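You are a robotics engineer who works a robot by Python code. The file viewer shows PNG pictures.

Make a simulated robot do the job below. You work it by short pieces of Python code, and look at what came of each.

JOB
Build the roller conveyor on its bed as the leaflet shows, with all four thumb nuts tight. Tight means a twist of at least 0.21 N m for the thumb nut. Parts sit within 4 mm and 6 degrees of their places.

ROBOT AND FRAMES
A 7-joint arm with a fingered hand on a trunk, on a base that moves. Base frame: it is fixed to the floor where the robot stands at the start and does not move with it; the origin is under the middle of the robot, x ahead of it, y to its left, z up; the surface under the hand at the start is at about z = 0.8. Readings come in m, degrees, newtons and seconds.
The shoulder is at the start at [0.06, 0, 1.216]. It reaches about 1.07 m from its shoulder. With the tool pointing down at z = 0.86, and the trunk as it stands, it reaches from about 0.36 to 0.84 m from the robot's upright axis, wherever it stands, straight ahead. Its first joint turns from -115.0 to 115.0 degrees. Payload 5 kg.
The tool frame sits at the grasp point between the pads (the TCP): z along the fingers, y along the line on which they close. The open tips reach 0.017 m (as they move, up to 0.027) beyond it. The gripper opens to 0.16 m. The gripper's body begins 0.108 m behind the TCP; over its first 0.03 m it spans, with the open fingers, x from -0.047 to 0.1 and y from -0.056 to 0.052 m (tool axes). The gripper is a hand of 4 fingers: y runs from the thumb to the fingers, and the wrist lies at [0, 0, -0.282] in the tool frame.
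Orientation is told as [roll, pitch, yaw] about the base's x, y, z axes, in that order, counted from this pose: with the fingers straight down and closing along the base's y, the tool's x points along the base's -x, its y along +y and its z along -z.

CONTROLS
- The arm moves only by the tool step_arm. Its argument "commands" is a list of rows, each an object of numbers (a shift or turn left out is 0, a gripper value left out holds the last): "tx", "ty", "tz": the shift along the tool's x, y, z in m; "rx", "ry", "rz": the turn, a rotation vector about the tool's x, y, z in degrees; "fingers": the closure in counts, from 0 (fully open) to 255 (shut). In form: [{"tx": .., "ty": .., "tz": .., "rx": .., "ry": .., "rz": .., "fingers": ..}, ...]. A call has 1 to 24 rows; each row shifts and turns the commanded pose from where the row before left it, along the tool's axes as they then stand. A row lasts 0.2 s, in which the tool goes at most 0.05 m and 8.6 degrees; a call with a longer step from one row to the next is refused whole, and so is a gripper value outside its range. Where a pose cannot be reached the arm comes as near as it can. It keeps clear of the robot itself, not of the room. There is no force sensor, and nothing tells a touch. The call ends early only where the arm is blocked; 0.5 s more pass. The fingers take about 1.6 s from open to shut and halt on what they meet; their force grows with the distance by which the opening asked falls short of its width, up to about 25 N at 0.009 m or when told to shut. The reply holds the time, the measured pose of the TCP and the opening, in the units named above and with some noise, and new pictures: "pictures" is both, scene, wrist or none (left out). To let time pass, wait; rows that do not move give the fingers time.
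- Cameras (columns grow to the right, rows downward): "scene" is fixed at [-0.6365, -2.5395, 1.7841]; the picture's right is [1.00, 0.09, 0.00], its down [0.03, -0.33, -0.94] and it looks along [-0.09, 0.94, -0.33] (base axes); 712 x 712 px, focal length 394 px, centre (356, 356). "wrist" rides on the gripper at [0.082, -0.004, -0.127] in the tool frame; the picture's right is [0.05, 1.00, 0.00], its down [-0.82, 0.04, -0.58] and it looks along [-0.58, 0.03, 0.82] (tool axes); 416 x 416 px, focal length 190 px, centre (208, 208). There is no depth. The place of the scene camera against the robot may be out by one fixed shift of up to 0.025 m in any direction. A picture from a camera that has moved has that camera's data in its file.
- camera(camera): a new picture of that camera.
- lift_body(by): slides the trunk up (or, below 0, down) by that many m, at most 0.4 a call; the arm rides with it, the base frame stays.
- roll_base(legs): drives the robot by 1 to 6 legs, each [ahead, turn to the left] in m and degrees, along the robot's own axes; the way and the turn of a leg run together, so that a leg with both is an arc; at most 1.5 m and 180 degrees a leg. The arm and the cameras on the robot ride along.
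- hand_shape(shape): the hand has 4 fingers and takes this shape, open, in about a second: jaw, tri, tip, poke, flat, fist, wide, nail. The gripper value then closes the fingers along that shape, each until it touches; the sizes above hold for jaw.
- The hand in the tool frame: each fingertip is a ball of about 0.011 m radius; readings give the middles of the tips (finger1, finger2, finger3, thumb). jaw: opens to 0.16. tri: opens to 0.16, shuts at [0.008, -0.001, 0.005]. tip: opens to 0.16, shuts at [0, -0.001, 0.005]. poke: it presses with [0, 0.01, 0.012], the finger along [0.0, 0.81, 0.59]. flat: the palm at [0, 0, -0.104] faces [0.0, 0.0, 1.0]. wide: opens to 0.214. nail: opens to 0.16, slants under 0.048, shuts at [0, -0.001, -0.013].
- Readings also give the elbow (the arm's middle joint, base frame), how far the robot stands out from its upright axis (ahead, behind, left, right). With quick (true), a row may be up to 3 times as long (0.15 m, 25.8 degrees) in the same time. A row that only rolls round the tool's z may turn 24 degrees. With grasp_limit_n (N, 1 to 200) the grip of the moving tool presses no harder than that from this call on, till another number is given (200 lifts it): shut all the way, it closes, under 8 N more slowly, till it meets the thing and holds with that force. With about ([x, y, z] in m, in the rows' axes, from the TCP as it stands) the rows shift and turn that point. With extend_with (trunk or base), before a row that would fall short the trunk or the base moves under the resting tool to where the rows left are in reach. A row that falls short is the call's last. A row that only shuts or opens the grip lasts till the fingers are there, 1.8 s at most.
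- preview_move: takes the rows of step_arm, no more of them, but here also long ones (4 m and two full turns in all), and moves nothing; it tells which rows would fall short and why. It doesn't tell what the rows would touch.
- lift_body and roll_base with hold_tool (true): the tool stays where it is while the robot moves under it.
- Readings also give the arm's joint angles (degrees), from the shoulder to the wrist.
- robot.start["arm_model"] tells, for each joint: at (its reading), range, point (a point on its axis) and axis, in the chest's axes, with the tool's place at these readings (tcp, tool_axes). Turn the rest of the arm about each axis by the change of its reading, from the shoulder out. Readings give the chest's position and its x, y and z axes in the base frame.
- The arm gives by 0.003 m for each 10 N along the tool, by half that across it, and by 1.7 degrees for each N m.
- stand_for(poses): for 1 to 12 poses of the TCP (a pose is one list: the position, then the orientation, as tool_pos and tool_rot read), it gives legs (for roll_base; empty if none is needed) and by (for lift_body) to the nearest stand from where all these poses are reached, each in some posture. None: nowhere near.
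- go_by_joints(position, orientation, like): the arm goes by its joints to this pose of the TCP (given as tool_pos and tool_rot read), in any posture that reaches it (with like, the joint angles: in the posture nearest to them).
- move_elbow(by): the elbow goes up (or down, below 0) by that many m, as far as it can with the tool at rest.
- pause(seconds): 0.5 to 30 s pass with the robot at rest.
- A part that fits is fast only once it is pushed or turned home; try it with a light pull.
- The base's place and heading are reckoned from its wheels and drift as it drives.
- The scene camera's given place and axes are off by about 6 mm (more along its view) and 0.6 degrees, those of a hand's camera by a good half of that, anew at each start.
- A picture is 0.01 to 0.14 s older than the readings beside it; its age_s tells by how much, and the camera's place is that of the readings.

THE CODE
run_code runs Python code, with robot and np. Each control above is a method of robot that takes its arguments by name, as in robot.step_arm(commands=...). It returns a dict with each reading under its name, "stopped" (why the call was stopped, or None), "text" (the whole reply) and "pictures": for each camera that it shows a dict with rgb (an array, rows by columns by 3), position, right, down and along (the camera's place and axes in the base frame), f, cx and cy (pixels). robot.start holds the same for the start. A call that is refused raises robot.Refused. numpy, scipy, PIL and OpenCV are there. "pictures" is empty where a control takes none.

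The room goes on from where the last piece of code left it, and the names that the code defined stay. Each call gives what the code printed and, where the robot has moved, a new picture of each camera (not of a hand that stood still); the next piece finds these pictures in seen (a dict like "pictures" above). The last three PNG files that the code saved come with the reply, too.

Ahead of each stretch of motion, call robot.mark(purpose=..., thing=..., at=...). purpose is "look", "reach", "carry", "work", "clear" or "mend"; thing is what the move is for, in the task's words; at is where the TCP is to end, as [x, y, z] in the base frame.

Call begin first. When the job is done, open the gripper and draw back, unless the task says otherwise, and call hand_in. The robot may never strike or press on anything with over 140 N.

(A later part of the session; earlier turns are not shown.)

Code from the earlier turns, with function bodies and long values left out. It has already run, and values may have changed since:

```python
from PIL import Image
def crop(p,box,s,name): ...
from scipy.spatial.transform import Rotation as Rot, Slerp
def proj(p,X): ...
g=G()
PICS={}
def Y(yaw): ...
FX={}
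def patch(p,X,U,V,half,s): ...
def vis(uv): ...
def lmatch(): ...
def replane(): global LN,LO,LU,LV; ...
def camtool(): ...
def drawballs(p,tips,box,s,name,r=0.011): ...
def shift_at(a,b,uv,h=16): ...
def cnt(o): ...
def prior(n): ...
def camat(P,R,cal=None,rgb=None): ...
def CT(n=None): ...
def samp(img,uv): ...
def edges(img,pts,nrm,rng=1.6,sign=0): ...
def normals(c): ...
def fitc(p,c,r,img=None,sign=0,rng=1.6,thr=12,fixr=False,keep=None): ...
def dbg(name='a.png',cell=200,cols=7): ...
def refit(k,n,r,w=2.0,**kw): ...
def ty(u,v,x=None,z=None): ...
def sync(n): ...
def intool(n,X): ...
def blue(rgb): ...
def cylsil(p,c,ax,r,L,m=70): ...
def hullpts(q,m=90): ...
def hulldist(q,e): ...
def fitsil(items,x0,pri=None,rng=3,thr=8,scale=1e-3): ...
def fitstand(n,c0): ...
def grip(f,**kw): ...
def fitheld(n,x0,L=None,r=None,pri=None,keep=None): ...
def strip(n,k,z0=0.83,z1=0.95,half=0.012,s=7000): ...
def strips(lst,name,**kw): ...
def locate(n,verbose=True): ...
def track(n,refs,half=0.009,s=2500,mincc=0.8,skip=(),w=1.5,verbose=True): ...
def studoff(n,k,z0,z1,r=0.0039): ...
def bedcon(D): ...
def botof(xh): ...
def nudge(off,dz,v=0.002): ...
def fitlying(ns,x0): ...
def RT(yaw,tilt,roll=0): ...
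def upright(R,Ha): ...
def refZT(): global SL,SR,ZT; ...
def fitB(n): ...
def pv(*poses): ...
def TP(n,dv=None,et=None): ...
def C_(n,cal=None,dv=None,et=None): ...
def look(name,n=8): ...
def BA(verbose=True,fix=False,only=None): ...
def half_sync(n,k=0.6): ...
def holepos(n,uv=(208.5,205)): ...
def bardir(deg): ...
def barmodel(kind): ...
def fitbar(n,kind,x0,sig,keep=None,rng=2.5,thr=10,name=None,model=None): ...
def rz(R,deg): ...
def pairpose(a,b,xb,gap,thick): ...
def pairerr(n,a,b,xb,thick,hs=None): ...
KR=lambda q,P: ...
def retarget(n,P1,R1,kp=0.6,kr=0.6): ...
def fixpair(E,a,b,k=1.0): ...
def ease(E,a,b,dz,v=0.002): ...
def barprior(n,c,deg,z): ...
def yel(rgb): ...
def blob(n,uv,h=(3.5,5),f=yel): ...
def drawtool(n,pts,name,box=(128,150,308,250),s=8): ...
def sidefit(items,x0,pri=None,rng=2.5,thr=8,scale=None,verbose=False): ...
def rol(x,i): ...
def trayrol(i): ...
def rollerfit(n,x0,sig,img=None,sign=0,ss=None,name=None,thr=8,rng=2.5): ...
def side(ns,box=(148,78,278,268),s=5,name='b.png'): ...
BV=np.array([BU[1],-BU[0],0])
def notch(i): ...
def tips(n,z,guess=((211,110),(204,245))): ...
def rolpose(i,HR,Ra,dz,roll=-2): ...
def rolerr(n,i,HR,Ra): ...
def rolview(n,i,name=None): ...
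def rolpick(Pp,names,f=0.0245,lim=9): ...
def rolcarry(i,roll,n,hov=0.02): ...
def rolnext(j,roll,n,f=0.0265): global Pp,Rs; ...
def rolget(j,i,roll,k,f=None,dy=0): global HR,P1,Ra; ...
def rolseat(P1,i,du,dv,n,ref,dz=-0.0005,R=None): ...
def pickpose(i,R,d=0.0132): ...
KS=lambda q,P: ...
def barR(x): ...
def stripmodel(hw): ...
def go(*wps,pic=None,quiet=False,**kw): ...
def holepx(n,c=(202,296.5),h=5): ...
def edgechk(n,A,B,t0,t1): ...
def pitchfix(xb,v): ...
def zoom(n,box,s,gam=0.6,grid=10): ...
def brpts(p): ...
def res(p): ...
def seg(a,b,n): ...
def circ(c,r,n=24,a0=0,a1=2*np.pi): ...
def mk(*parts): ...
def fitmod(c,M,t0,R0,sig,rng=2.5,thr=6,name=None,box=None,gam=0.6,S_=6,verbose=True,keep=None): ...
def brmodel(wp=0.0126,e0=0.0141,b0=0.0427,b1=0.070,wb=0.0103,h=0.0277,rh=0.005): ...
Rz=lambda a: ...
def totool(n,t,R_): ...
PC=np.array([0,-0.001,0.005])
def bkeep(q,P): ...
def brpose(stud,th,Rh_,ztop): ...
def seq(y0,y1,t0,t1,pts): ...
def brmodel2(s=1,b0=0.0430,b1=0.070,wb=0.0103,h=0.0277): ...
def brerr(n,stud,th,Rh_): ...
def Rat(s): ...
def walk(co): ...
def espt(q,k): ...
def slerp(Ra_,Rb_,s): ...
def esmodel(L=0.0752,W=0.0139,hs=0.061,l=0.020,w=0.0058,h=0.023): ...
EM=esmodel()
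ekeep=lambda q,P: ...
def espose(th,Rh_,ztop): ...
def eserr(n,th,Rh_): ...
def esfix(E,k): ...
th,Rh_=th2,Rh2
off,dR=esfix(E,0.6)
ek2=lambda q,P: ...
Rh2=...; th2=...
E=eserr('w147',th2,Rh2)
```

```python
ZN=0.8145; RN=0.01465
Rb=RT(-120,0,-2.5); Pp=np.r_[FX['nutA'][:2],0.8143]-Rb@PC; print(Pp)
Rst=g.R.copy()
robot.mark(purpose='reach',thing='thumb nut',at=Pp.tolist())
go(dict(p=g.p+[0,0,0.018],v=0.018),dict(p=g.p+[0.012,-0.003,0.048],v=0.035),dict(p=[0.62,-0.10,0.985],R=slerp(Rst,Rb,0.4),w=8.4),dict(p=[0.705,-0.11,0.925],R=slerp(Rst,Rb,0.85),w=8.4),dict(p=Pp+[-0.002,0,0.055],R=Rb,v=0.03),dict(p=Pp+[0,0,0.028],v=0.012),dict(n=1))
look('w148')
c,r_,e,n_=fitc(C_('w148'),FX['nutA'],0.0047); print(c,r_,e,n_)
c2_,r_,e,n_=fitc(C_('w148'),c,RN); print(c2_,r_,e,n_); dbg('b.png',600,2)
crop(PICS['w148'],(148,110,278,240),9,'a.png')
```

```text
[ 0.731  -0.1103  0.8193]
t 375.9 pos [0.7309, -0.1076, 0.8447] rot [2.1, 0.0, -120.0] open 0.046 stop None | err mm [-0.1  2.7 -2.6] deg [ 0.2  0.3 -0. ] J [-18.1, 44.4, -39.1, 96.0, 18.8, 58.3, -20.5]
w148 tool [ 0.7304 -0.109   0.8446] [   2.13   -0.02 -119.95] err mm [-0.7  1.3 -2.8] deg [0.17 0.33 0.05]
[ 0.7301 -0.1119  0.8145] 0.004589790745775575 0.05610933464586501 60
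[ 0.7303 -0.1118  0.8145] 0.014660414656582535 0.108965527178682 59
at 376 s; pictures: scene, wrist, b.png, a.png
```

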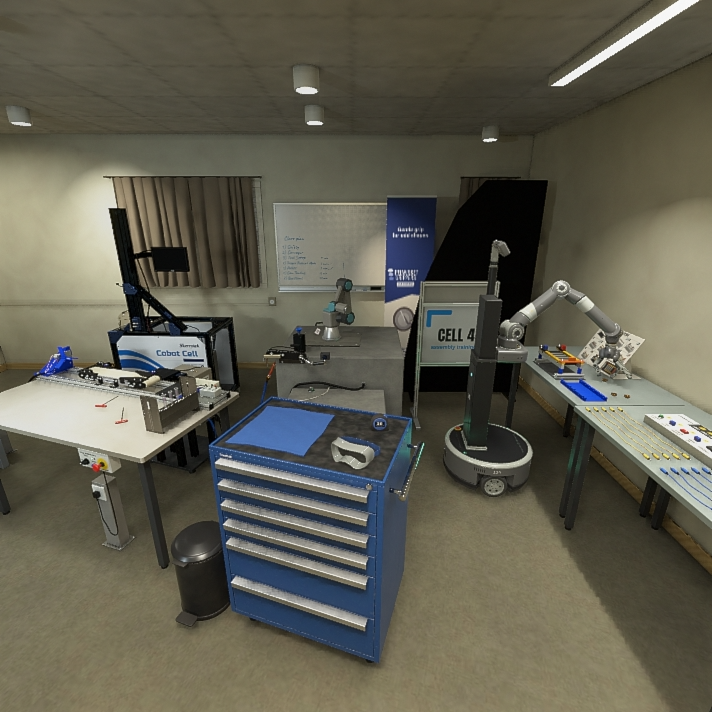

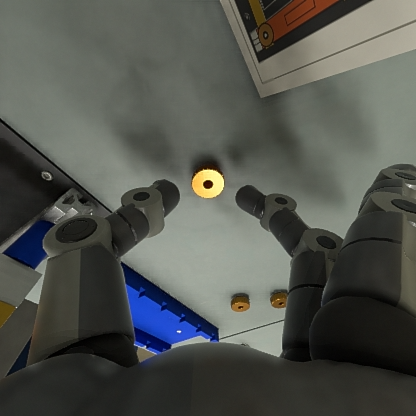

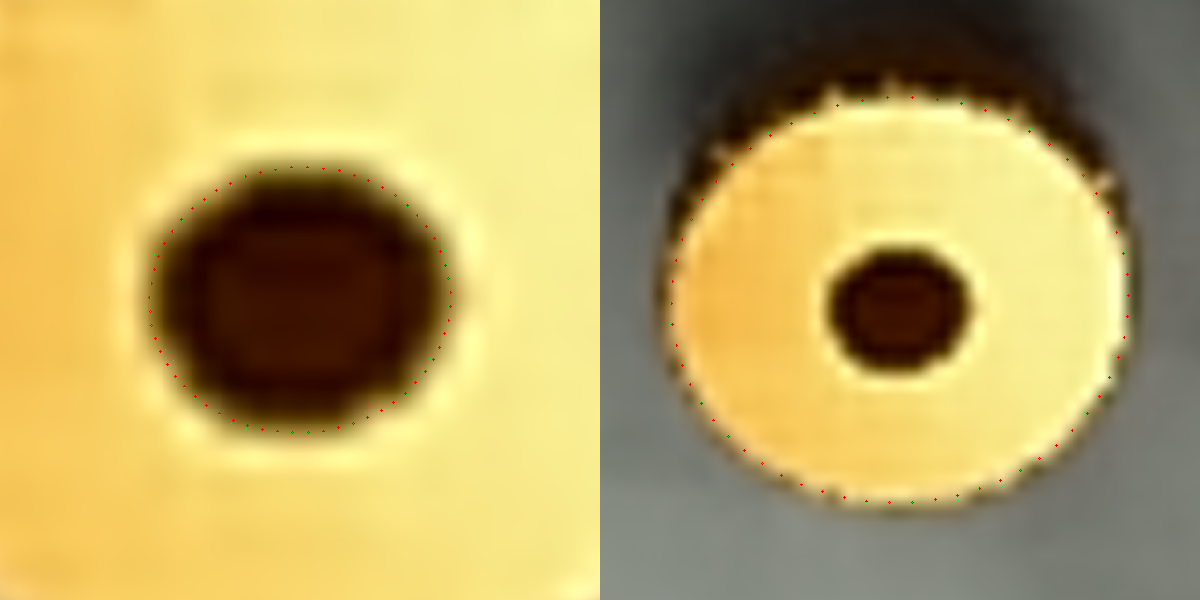

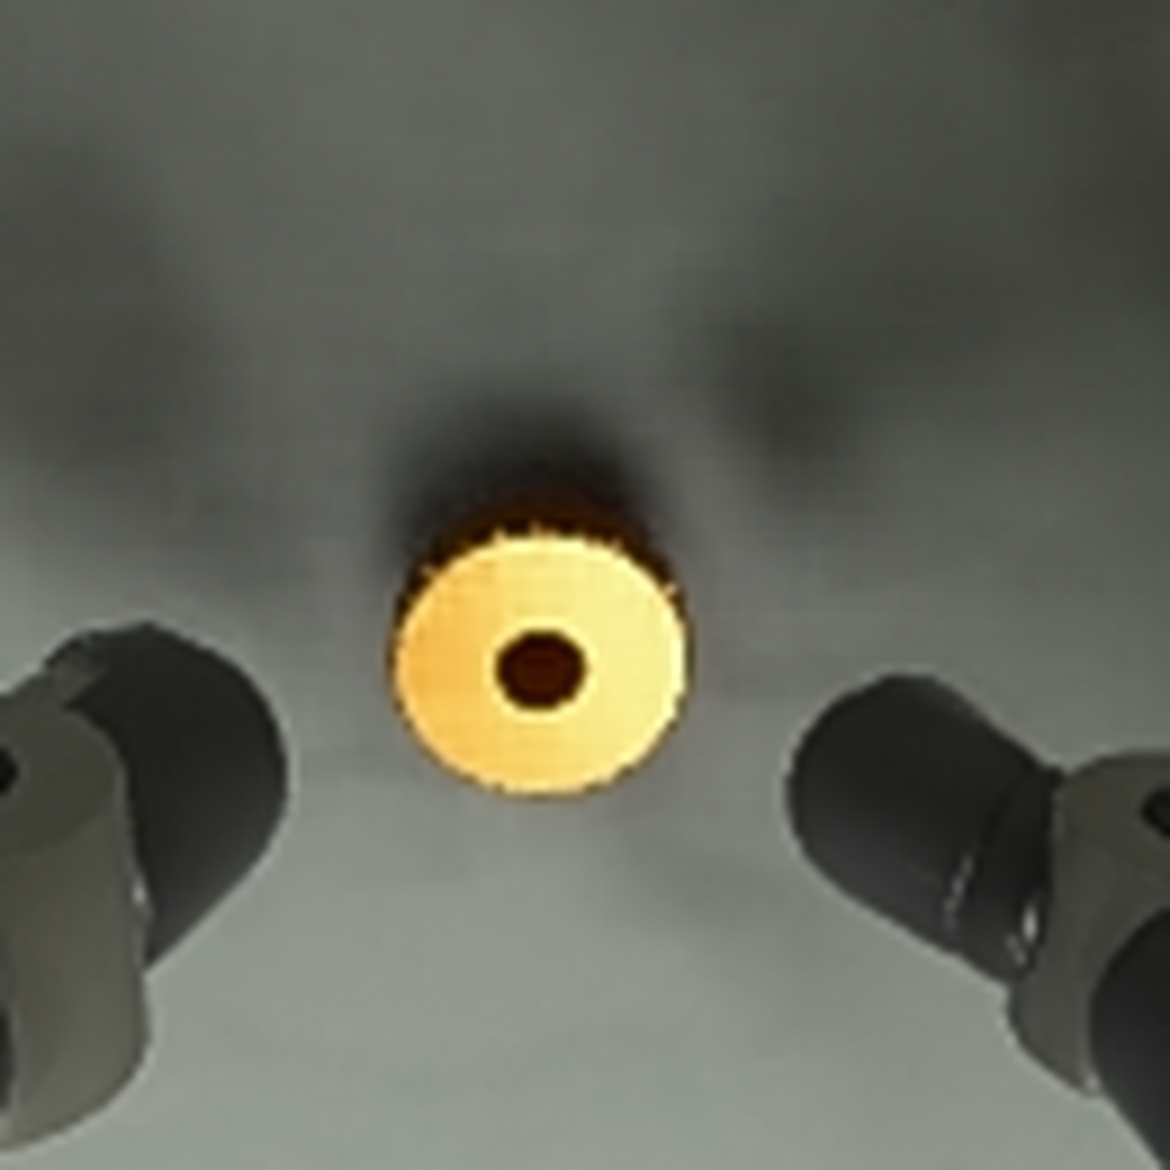

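```python
NM=mk(circ([0,0,0],0.0046,32),circ([0,0,0],RN,60))
def nutfit(n,t0,R0_,sig,name=None,rng=2.0,hole=True):
    kp=lambda q,P:((np.abs((P@R0_.T)[:,1])<0.0115)|(g.last['opening']>0.036))&(hole|(np.hypot(P[:,0],P[:,1])>0.006))
    return fitmod(CT(n),NM,t0,R0_,sig,rng=rng,name=name,keep=kp,gam=0.8,S_=10)
def nutpick(c,ref,k):
    global th,Rh_
    a,b,d_=['w%d'%(k+m) for m in range(3)]
    P,R=TP(ref); Pp=np.r_[c[:2],0.8143]-R@PC-0.7*(P-g.p); Pp[2]=0.8208
    go(dict(p=Pp+[0,0,0.008],v=0.01,f=cnt(0.04)),dict(p=Pp,v=0.004),dict(n=1))
    look(a)
    t1,R1_=nutfit(a,*totool(a,c,np.eye(3)),[.003,.003,.0002,.2,.2,.1],rng=3); print(t1)
    d=t1-PC; d[2]=0
    if np.abs(d).max()>0.0011: go(dict(p=g.p+g.R@d*0.8)); t1=t1-d*0.8
    grip(255,grasp_limit_n=6); look(b)
    t2,R2_=nutfit(b,t1,R1_,[.003,.003,.0003,.5,.5,.1],rng=3); print(t2)
    robot.mark(purpose='carry',thing='thumb nut',at=g.dest)
    go(dict(n=1),dict(p=g.p+[0,0,0.007],v=0.0035),dict(p=g.p+[0,0,0.02],v=0.007),grasp_limit_n=12)
    look(d_); print(g.last['fingertips'])
    th,Rh_=nutfit(d_,t2,R2_,[.001,.002,.001,4,4,.1],rng=3,name='a.png'); print(th,np.degrees((TP(d_)[1]@Rh_)[:2,2]))
    side([a,b,d_],(165,165,255,235),6)
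g.dest=[0.585,-0.075,0.955]
nutpick(np.array([0.7302,-0.1118,ZN]),'w148',149)
```

```text
t 377.4 pos [0.7327, -0.1098, 0.8189] rot [2.1, -0.1, -119.9] open 0.0398 stop None | err mm [ 1.3  3.3 -1.9] deg [0.1 0.4 0.1] J [-16.7, 46.7, -37.5, 95.9, 20.9, 55.7, -20.8]
w149 tool [ 0.7319 -0.1108  0.819 ] [   2.06   -0.04 -119.85] err mm [ 0.6  2.4 -1.8] deg [0.19 0.4  0.15]
fit d [1.25 0.63 0.05] [-0.01  0.02  0.  ] n [32, 60] med [-0.03, -0.11]
[-0.0005 -0.0005  0.0045]
t 378.9 pos [0.7324, -0.1094, 0.8187] rot [2.0, 0.0, -119.9] open 0.0262 stop None | err mm [ 1.   3.7 -2.1] deg [0.2 0.4 0.1] J [-16.7, 46.7, -37.5, 95.9, 20.9, 55.8, -20.8]
[[0.0302, 0.1115, -0.0036], [-0.0004, 0.0213, 0.0054], [-0.0303, 0.1113, -0.0047], [0.0001, -0.0262, 0.004]]
w150 tool [ 0.7316 -0.1104  0.8188] [   1.98    0.01 -119.86] err mm [ 0.2  2.7 -2. ] deg [0.26 0.44 0.14]
fit d [-0.34 -0.48  0.02] [-0.11  0.08  0.  ] n [32, 34] med [0.02, -0.04]
[-0.0008 -0.001   0.0045]
t 380.3 pos [0.7305, -0.11, 0.8379] rot [2.3, 0.1, -119.9] open 0.0254 stop None | err mm [-0.9  3.1 -2.9] deg [0.2 0.1 0.1] J [-18.1, 45.2, -39.6, 96.2, 20.1, 57.7, -21.5]
w151 tool [ 0.7294 -0.112   0.8377] [   2.31   -0.   -119.87] err mm [-1.9  1.2 -3.1] deg [0.1  0.17 0.13]
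[[0.0293, 0.0949, 0.0041], [-0.0005, 0.0211, 0.005], [-0.0303, 0.0953, 0.0039], [-0.0005, -0.0244, 0.004]]
fit d [-0.1   0.16 -0.14] [0.24 0.54 0.  ] n [32, 33] med [-0.02, 0.01]
[-0.0009 -0.0008  0.0044] [-0.4447 -0.5192]
at 380 s; pictures: scene, wrist, a.png, b.png
```

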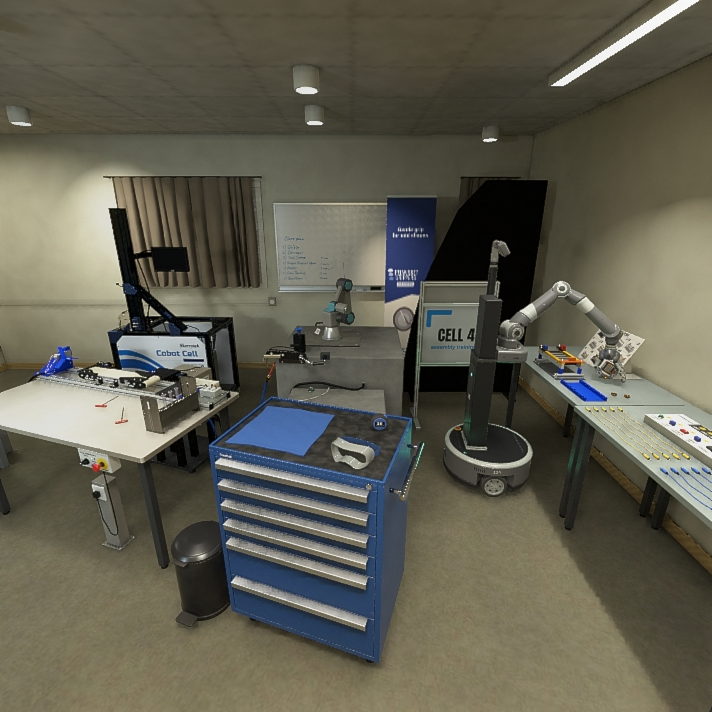

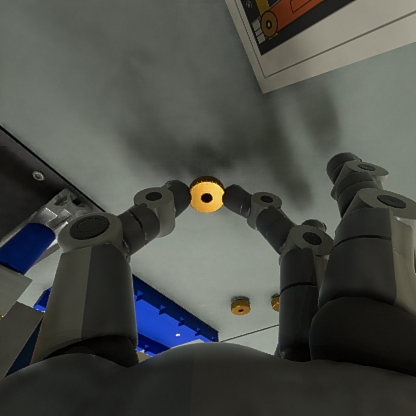

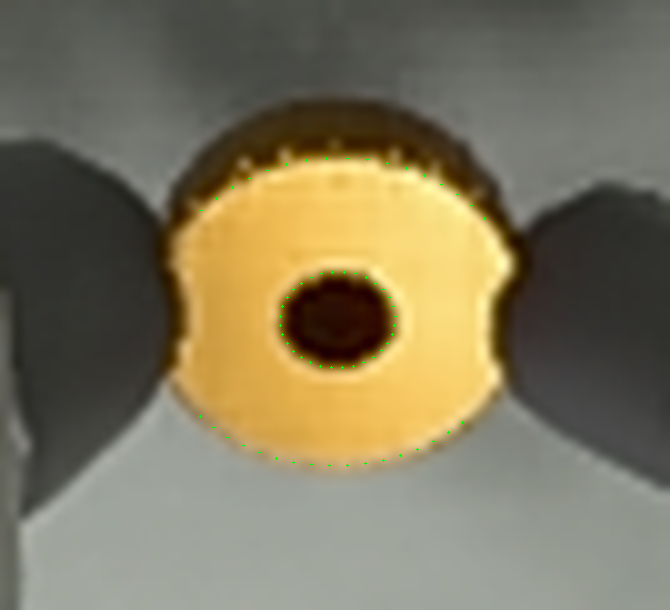

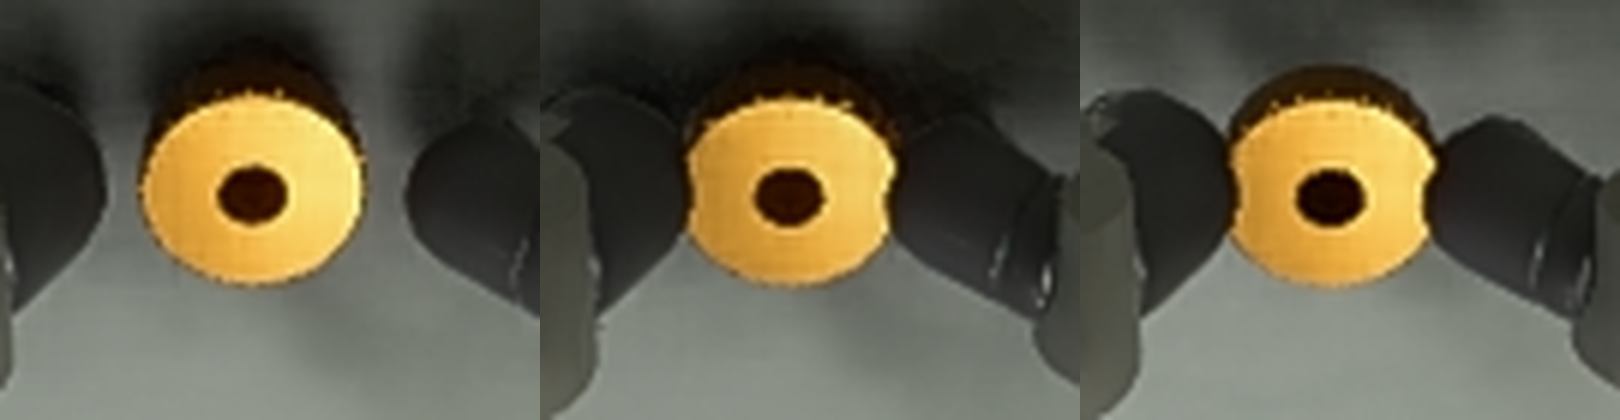

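```python
HN=0.013
def nuterr(n,stud,th,Rh_):
    P,R=TP(n); t=P+R@th; up=(R@Rh_)[:,2]; e=FX[stud]-(t-up*HN); print('stud-hole mm',(e*1000).round(2),'nut top',t.round(4),'tilt',np.degrees(up[:2]).round(2)); return e
Rh=RT(-120,0,-2.5); Ph=np.r_[FX['stFR'][:2],0.938+HN+0.016]-Rh@th; print(Ph)
go(dict(p=g.p+[-0.004,0,0.035],v=0.025),dict(p=[0.69,-0.10,0.945],v=0.042),dict(p=[0.635,-0.088,0.99],v=0.04),dict(p=Ph+[0.008,-0.002,0.014],v=0.025),dict(p=Ph+[0,0,0.002],v=0.006),dict(n=1))
look('w152'); track('w152',['w142','w147','w65','w110','w148','w115']); crop(PICS['w152'],(0,0,416,416),3,'b.png')
th2,Rh2=nutfit('w152',th,Rh_,[.001,.001,.0005,2,2,.1])
e=nuterr('w152','stFR',th2,Rh2)
c=C_('w152'); print(proj(c,FX['stFR']),proj(c,np.r_[FX['stFR'][:2],0.919]))
Image.fromarray(zoom('w152',(175,150,245,220),14,0.8)).save('a.png')
```

```text
[ 0.5862 -0.0746  0.9714]
t 383.1 pos [0.5864, -0.0733, 0.9726] rot [2.2, 0.0, -119.8] open 0.0254 stop None | err mm [ 0.2  1.3 -0.8] deg [0.1 0.3 0.2] J [-40.1, 13.6, -54.3, 119.5, -2.6, 59.6, -7.6]
w152 tool [ 0.5853 -0.0738  0.9725] [   2.23   -0.07 -119.82] err mm [-0.9  0.8 -0.9] deg [0.08 0.27 0.18]
locate w152 dv [ 0.31 -0.8  -0.32 -0.   -0.05 -0.  ] {'scFR': [0.1, 0.2], 'trs': [-0.0, -0.4], 'pl1': [0.0, -0.0]}
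fit d [-0.07  0.   -0.06] [-0.31 -0.58 -0.  ] n [32, 33] med [0.01, 0.02]
stud-hole mm [  0.54   0.11 -17.05] nut top [ 0.5845 -0.0751  0.9678] tilt [-0.37  0.16]
[206.4563 180.3226] [205.9721 171.6551]
at 383 s; pictures: scene, wrist, b.png, a.png
```

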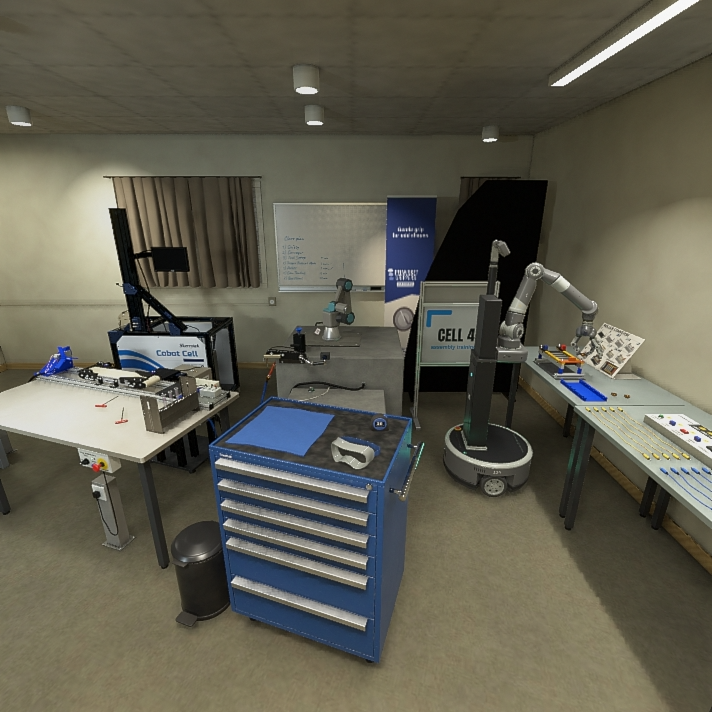

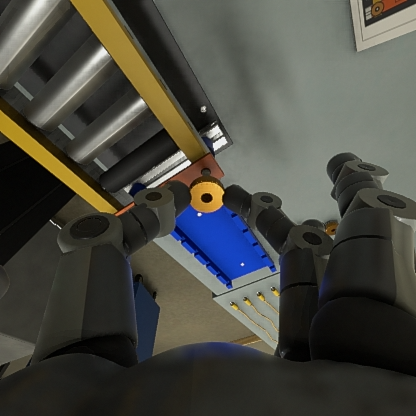

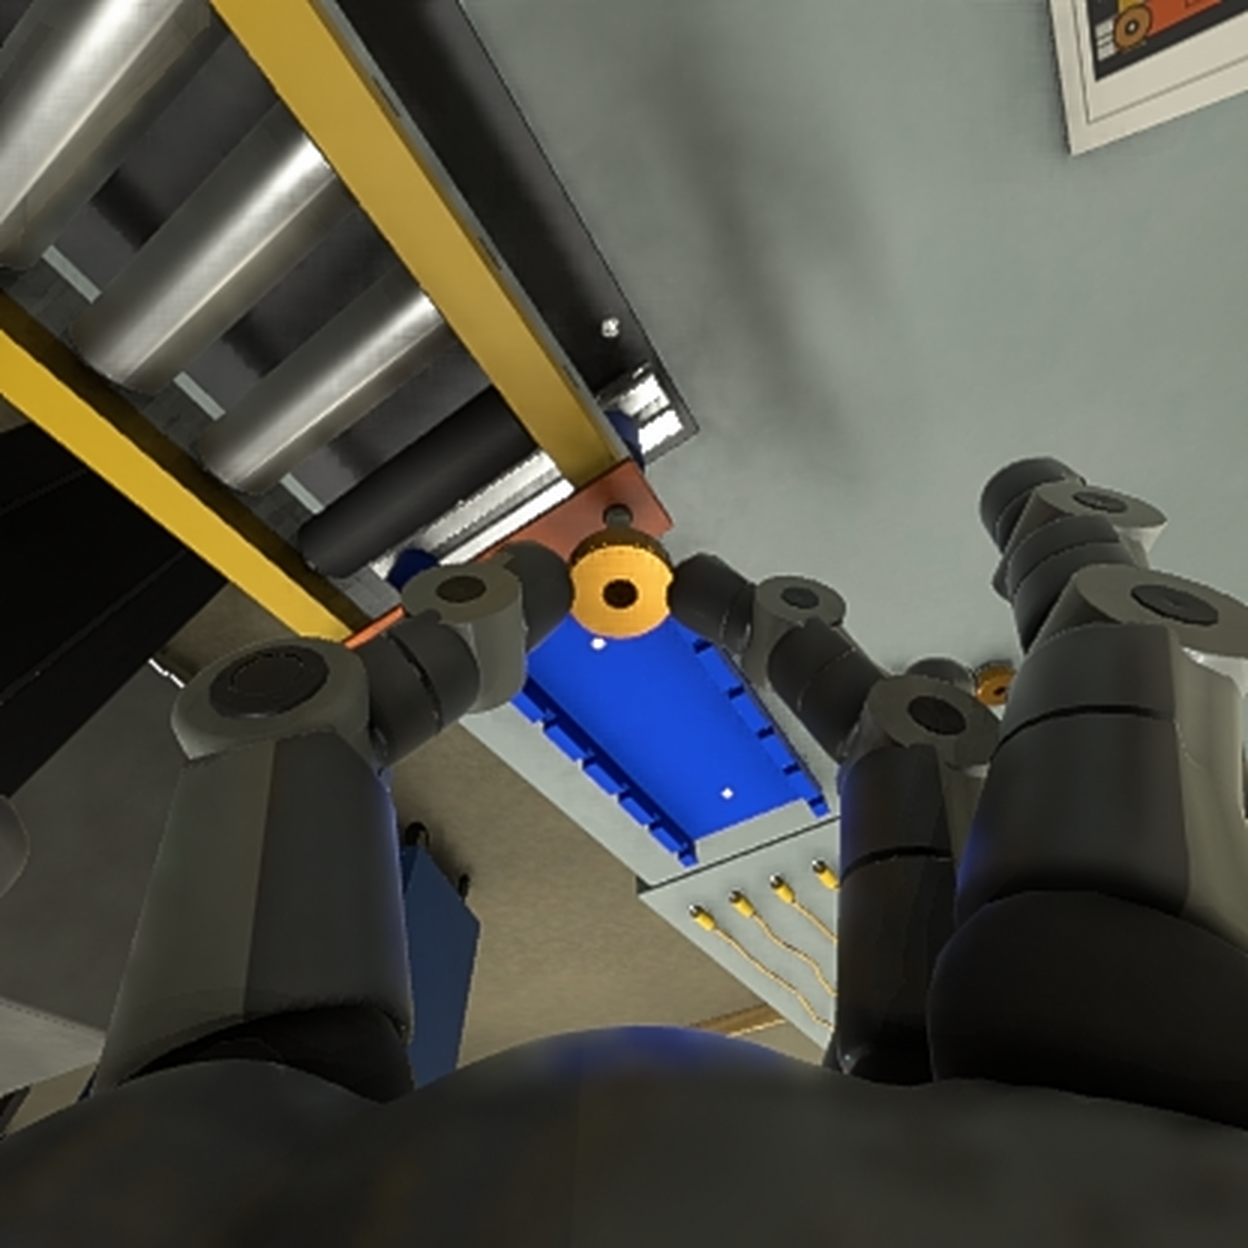

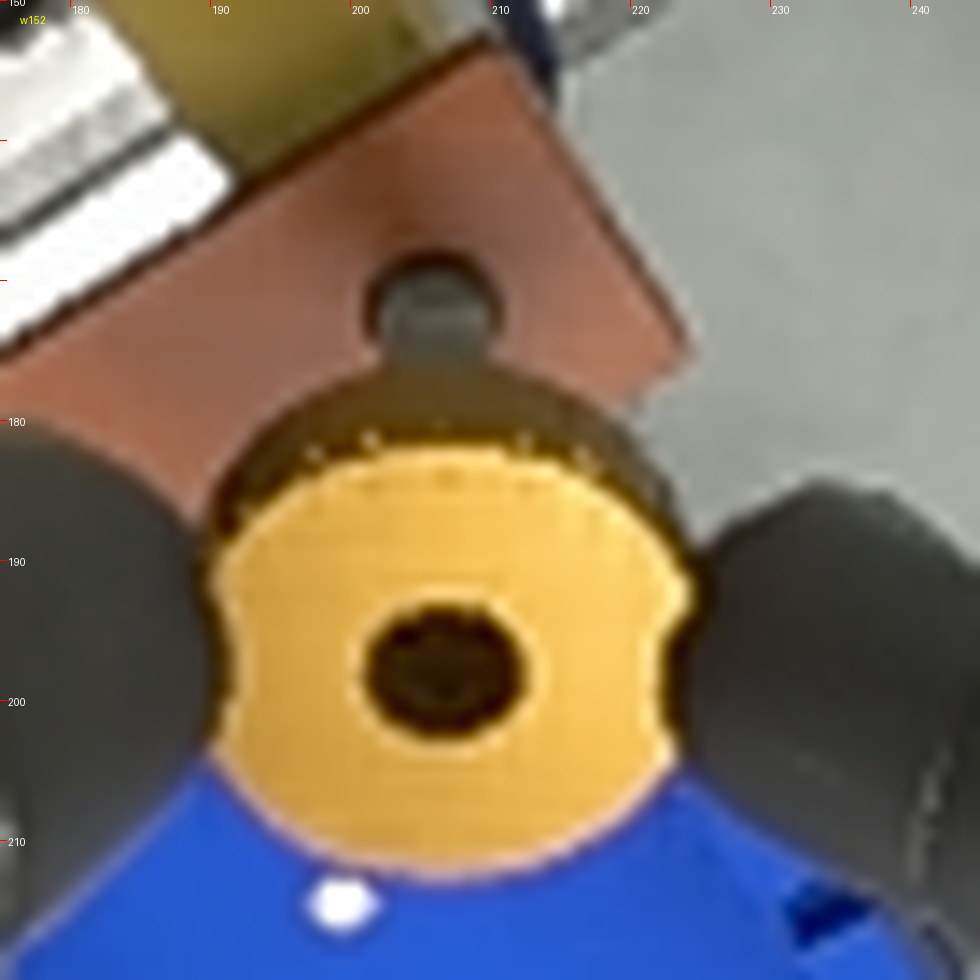

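```python
th,Rh_=th2,Rh2
go(dict(p=g.p+[0.0003,-0.0001,-0.010],v=0.005),dict(p=g.p+[0.0003,-0.0001,-0.015],v=0.0025),dict(n=1))
look('w153'); track('w153',['w152','w142']); e=nuterr('w153','stFR',th,Rh_)
assert np.abs(e[:2]).max()<0.002
o=np.r_[e[:2]*0.75,0]
go(dict(p=g.p+o),dict(p=g.p+o+[0,0,-0.0075],v=0.0015),dict(n=1))
look('w154'); track('w154',['w153','w152'])
th2,Rh2=nutfit('w154',th,Rh_,[.001,.001,.002,5,5,.1],name='a.png'); e=nuterr('w154','stFR',th2,Rh2)
side(['w153','w154'],(165,150,255,235),7)
```

```text
t 384.4 pos [0.587, -0.0738, 0.957] rot [2.3, 0.0, -119.8] open 0.0254 stop None | err mm [ 0.5  0.9 -1.4] deg [0.1 0.2 0.2] J [-38.7, 15.5, -53.0, 120.5, 0.3, 57.1, -8.6]
w153 tool [ 0.5864 -0.0739  0.9564] [   2.3    -0.01 -119.84] err mm [-0.1  0.7 -2. ] deg [0.09 0.17 0.16]
locate w153 dv [-0.38 -0.11 -0.   -0.08  0.02  0.05] {'scFR': [-0.1, 0.1], 'trs': [0.1, -0.8], 'pl1': [0.1, 0.2]}
stud-hole mm [ 0.18 -0.42 -1.26] nut top [ 0.5849 -0.0746  0.952 ] tilt [-0.4   0.23]
t 385.9 pos [0.5874, -0.0738, 0.9501] rot [2.2, 0.0, -119.8] open 0.0255 stop None | err mm [ 0.8  1.2 -0.8] deg [0.1 0.3 0.2] J [-37.9, 16.3, -52.5, 120.8, 1.5, 56.2, -9.3]
w154 tool [ 0.586  -0.0749  0.95  ] [   2.17   -0.06 -119.81] err mm [-0.6  0.1 -0.9] deg [0.11 0.32 0.19]
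locate w154 dv [ 0.07 -0.39 -0.16 -0.04 -0.02  0.02] {'scFR': [-0.0, 0.2], 'trs': [0.1, -0.8], 'pl1': [0.0, 0.1]}
fit d [ 0.07  0.06 -0.03] [-0.03 -0.94 -0.  ] n [32, 34] med [0.02, 0.02]
stud-hole mm [0.14 0.95 5.27] nut top [ 0.5851 -0.0758  0.9455] tilt [0.15 1.  ]
at 386 s; pictures: scene, wrist, a.png, b.png
```

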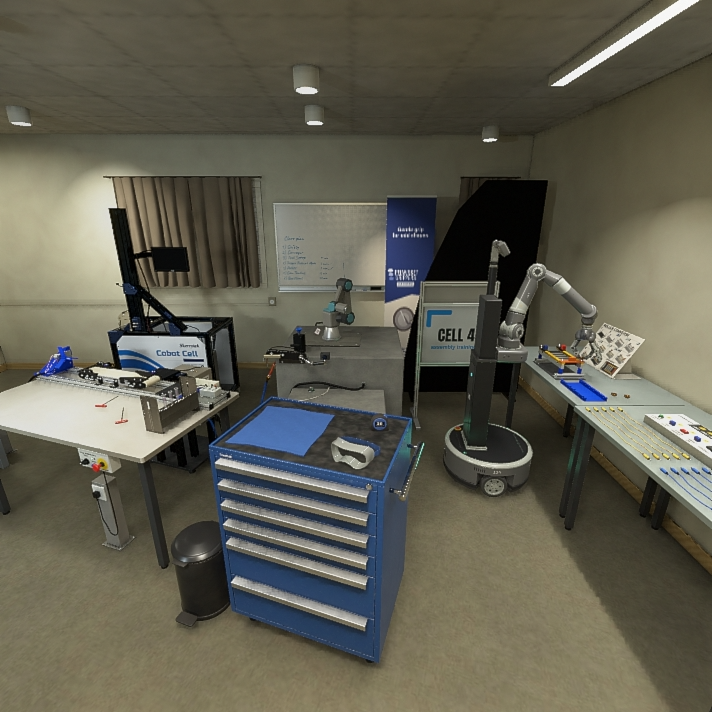

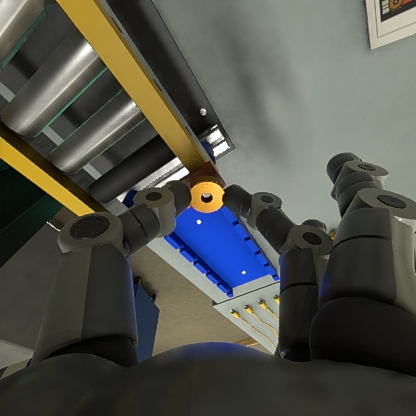

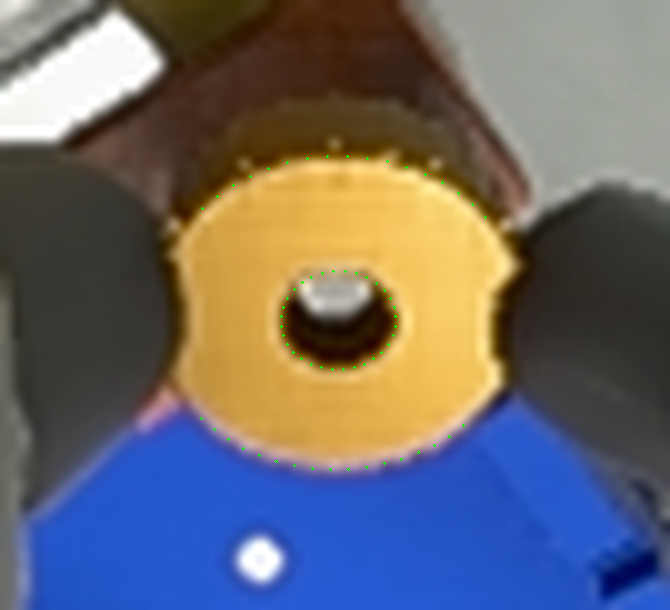

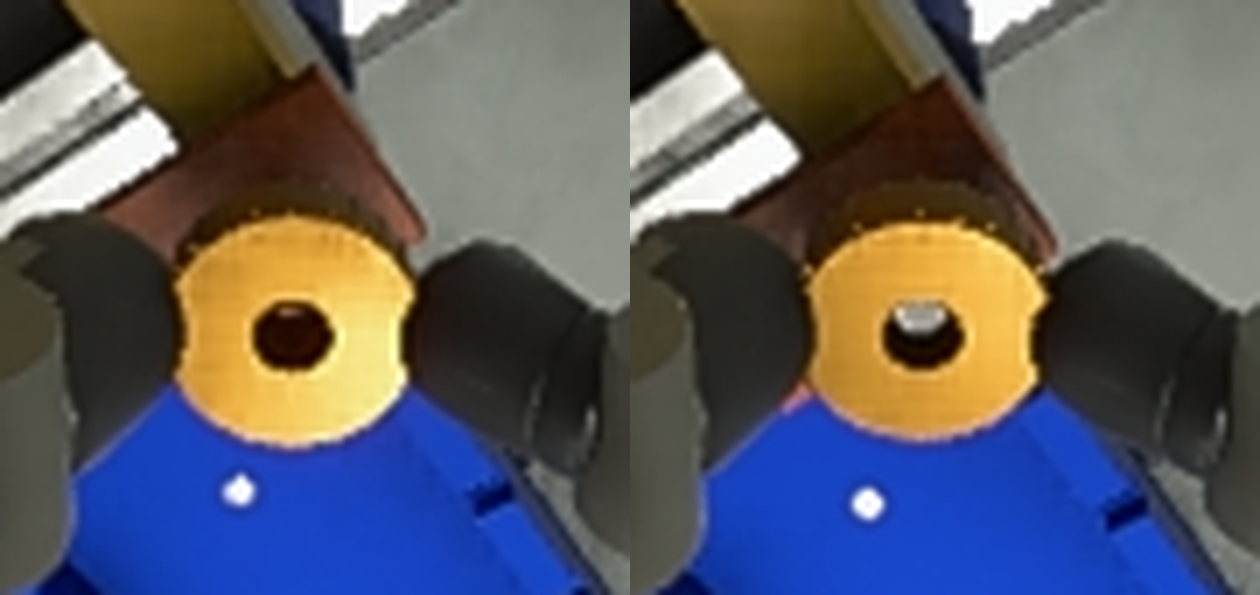

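```python
go(dict(p=g.p+[0,0.0003,-0.003],v=0.0015),dict(n=1))
look('w155'); track('w155',['w154','w153'])
th2,Rh2=nutfit('w155',th,Rh_,[.001,.001,.002,5,5,.1],hole=False); e=nuterr('w155','stFR',th2,Rh2); print(g.last['fingertips'])
side(['w154','w155'],(165,150,255,235),7)
```

```text
t 386.9 pos [0.5881, -0.0743, 0.9455] rot [2.2, 0.0, -119.9] open 0.0245 stop None | err mm [ 1.5  0.4 -2.4] deg [0.1 0.3 0.1] J [-37.5, 16.7, -52.2, 121.0, 2.2, 55.6, -9.5]
w155 tool [ 0.5871 -0.0745  0.9457] [   2.27   -0.02 -119.87] err mm [ 0.4  0.1 -2.2] deg [0.1  0.21 0.13]
locate w155 dv [-1.22 -0.73 -0.04 -0.08  0.02  0.06] {'scFR': [-0.1, 0.5], 'trs': [0.0, -0.9], 'pl1': [0.1, 0.1]}
fit d [ 0.19  0.55 -0.19] [ 1.28 -2.01 -0.  ] n [0, 34] med [None, 0.01]
stud-hole mm [0.24 1.17 9.2 ] nut top [ 0.5853 -0.0759  0.9416] tilt [1.76 1.33]
[[0.0297, 0.0942, 0.0033], [-0.0002, 0.0221, 0.0058], [-0.0307, 0.0938, 0.0052], [-0.0005, -0.0244, 0.004]]
at 387 s; pictures: scene, wrist, b.png
```

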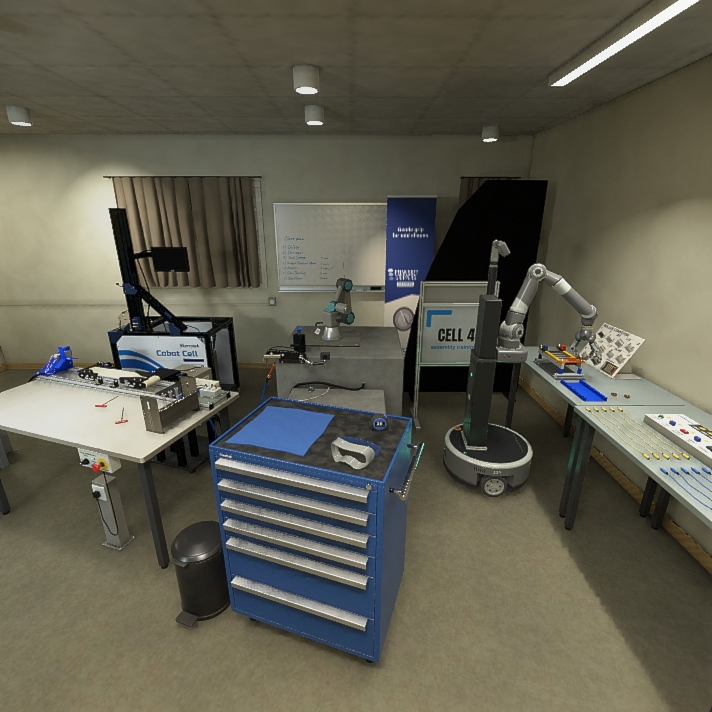

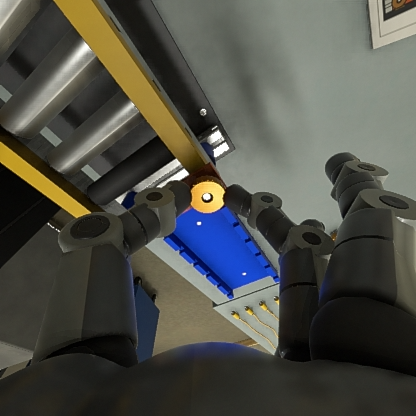

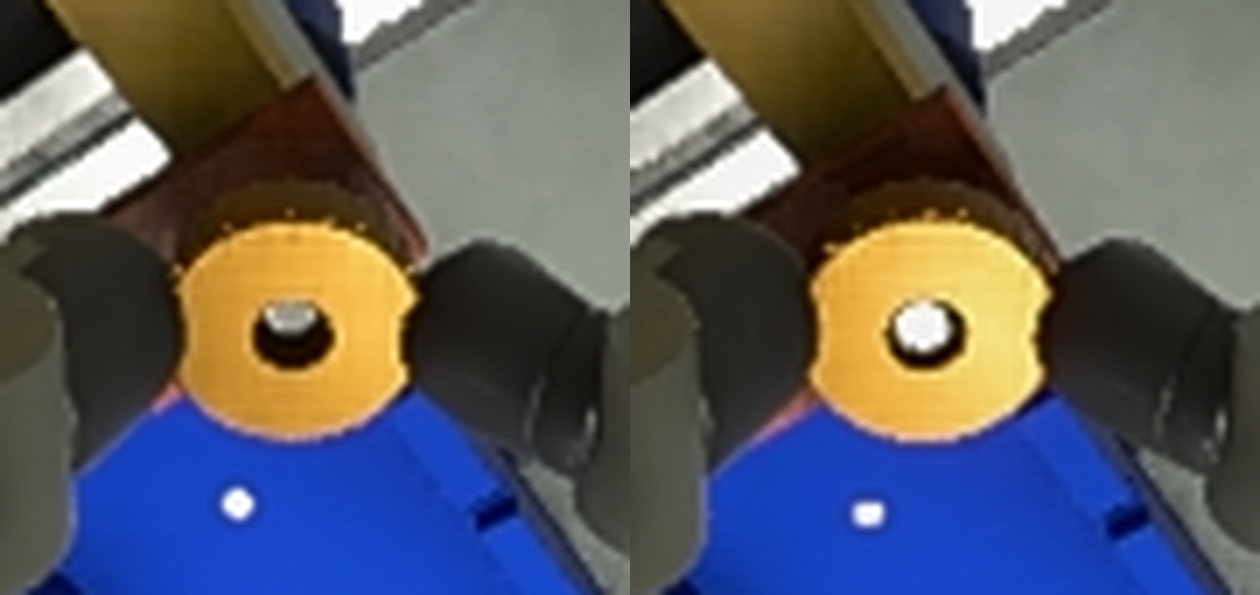

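```python
go(dict(p=g.p+[-0.0003,0.0003,-0.004],v=0.0014),dict(n=1))
look('w156'); track('w156',['w155','w154'])
th2,Rh2=nutfit('w156',th,Rh_,[.001,.001,.002,5,5,.1],hole=False); e=nuterr('w156','stFR',th2,Rh2); print(g.last['fingertips'])
side(['w155','w156'],(165,150,255,235),7)
```

```text
t 387.8 pos [0.5867, -0.0729, 0.9432] rot [2.3, 0.0, -119.9] open 0.0245 stop None | err mm [ 0.4  1.5 -0.7] deg [0.1 0.2 0.1] J [-37.4, 16.9, -52.0, 121.2, 2.6, 55.2, -9.4]
w156 tool [ 0.5859 -0.0739  0.9434] [   2.27   -0.02 -119.87] err mm [-0.4  0.4 -0.5] deg [0.1  0.21 0.13]
locate w156 dv [-0.26 -1.2  -0.03 -0.12  0.01  0.02] {'scFR': [-0.1, 0.2], 'trs': [0.2, -0.7], 'pl1': [-0.0, 0.1]}
fit d [-0.17  0.47 -0.89] [ 0.46 -0.42 -0.  ] n [0, 34] med [None, 0.01]
stud-hole mm [ 0.36  1.1  10.86] nut top [ 0.5849 -0.0761  0.9399] tilt [0.22 0.4 ]
[[0.0297, 0.0942, 0.0033], [-0.0002, 0.0221, 0.0058], [-0.0307, 0.0938, 0.0052], [-0.0005, -0.0244, 0.004]]
at 388 s; pictures: scene, wrist, b.png
```

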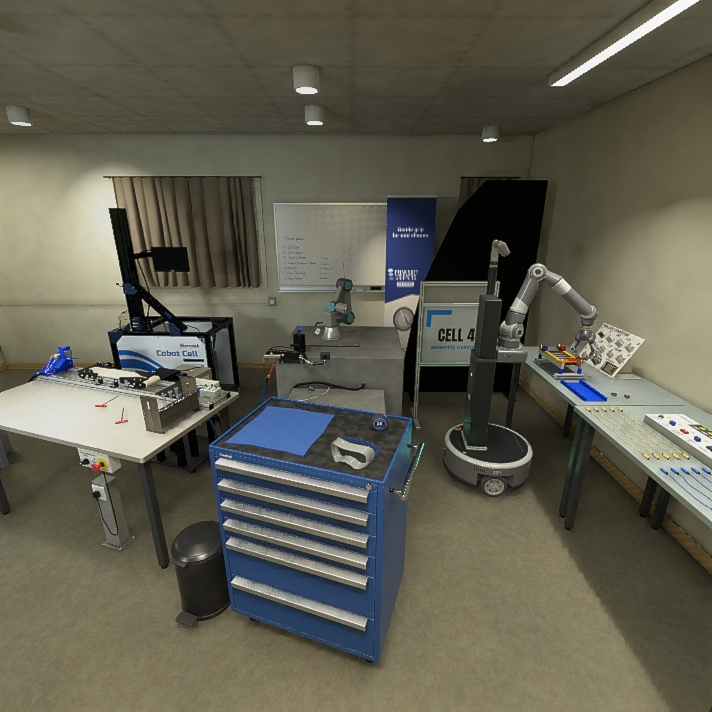

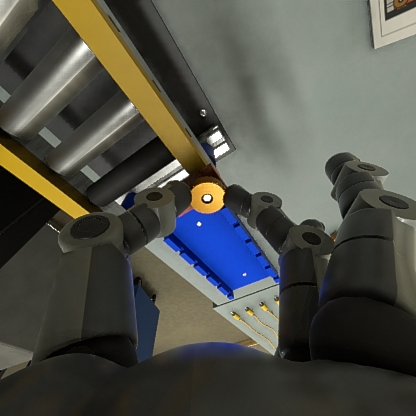

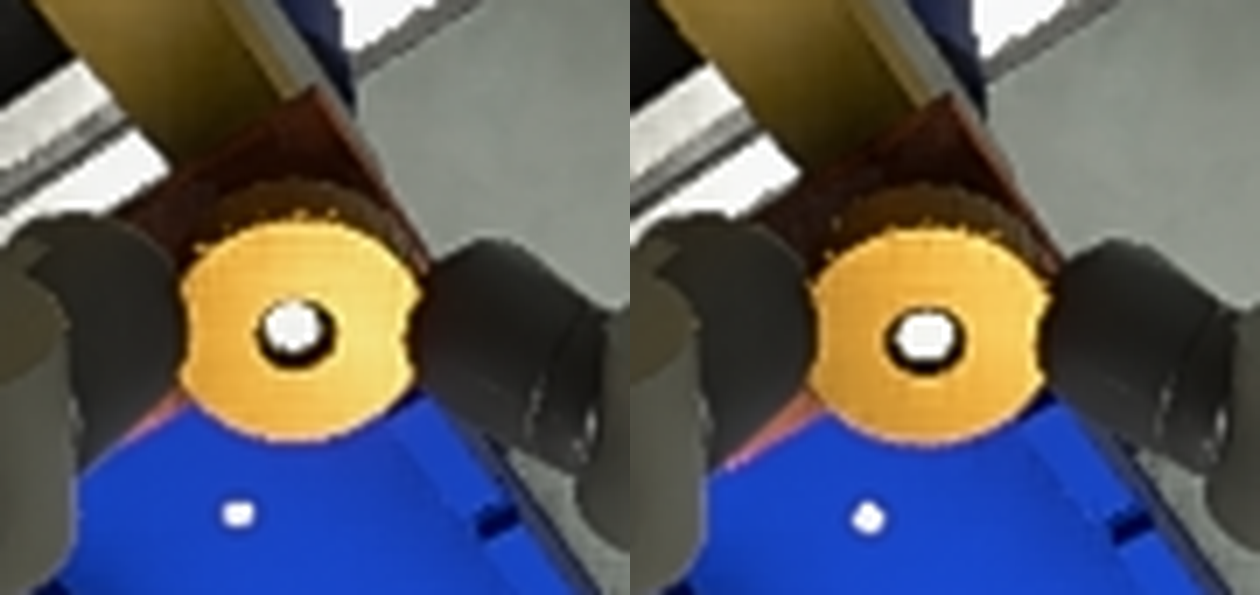

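```python
th,Rh_=th2,Rh2
def turn(ang,dz=0,w=8.4,c=None,**kw):
    c=g.p+g.R@th if c is None else c; n=int(np.ceil(abs(ang)/w)); p0,Ra_=g.p.copy(),g.R.copy()
    return [dict(p=c+Rz(ang*(i+1)/n)@(p0-c)+[0,0,dz*(i+1)/n],R=Rz(ang*(i+1)/n)@Ra_,w=30,**kw) for i in range(n)]
robot.mark(purpose='work',thing='thumb nut',at=g.p.tolist())
go(*turn(-108,-0.0006),dict(n=1))
look('w157'); track('w157',['w156','w147','w142','w65','w124'])
th2,Rh2=nutfit('w157',th,Rh_,[.001,.001,.002,2,2,.1],hole=False); e=nuterr('w157','stFR',th2,Rh2); print(g.last['fingertips'])
side(['w156','w157'],(165,150,255,235),7); crop(PICS['w157'],(0,0,416,416),3,'a.png')
```

```text
t 390.8 pos [0.587, -0.075, 0.9432] rot [2.7, -0.1, 132.4] open 0.0248 stop None | err mm [ 0.8  1.3 -0.1] deg [-0.1  0.2  0.4] J [-53.3, 38.0, -77.9, 117.8, 20.3, 72.4, 72.9]
w157 tool [ 0.5863 -0.0764  0.9423] [  2.71  -0.09 132.42] err mm [ 0.1 -0.1 -1. ] deg [-0.08  0.21  0.42]
locate w157 dv [-0.19  0.25 -0.61  0.03  0.   -0.02] {'scFR': [0.2, -0.1], 'trs': [-0.2, 0.1]}
fit d [-0.42  0.8  -0.1 ] [0.63 0.91 0.  ] n [0, 32] med [None, -0.06]
stud-hole mm [ 0.51  0.35 12.32] nut top [ 0.5845 -0.0754  0.9384] tilt [-0.51  0.16]
[[0.0297, 0.0942, 0.0033], [-0.0002, 0.0221, 0.0058], [-0.0307, 0.0938, 0.0052], [-0.0005, -0.0239, 0.0032]]
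at 391 s; pictures: scene, wrist, b.png, a.png
```

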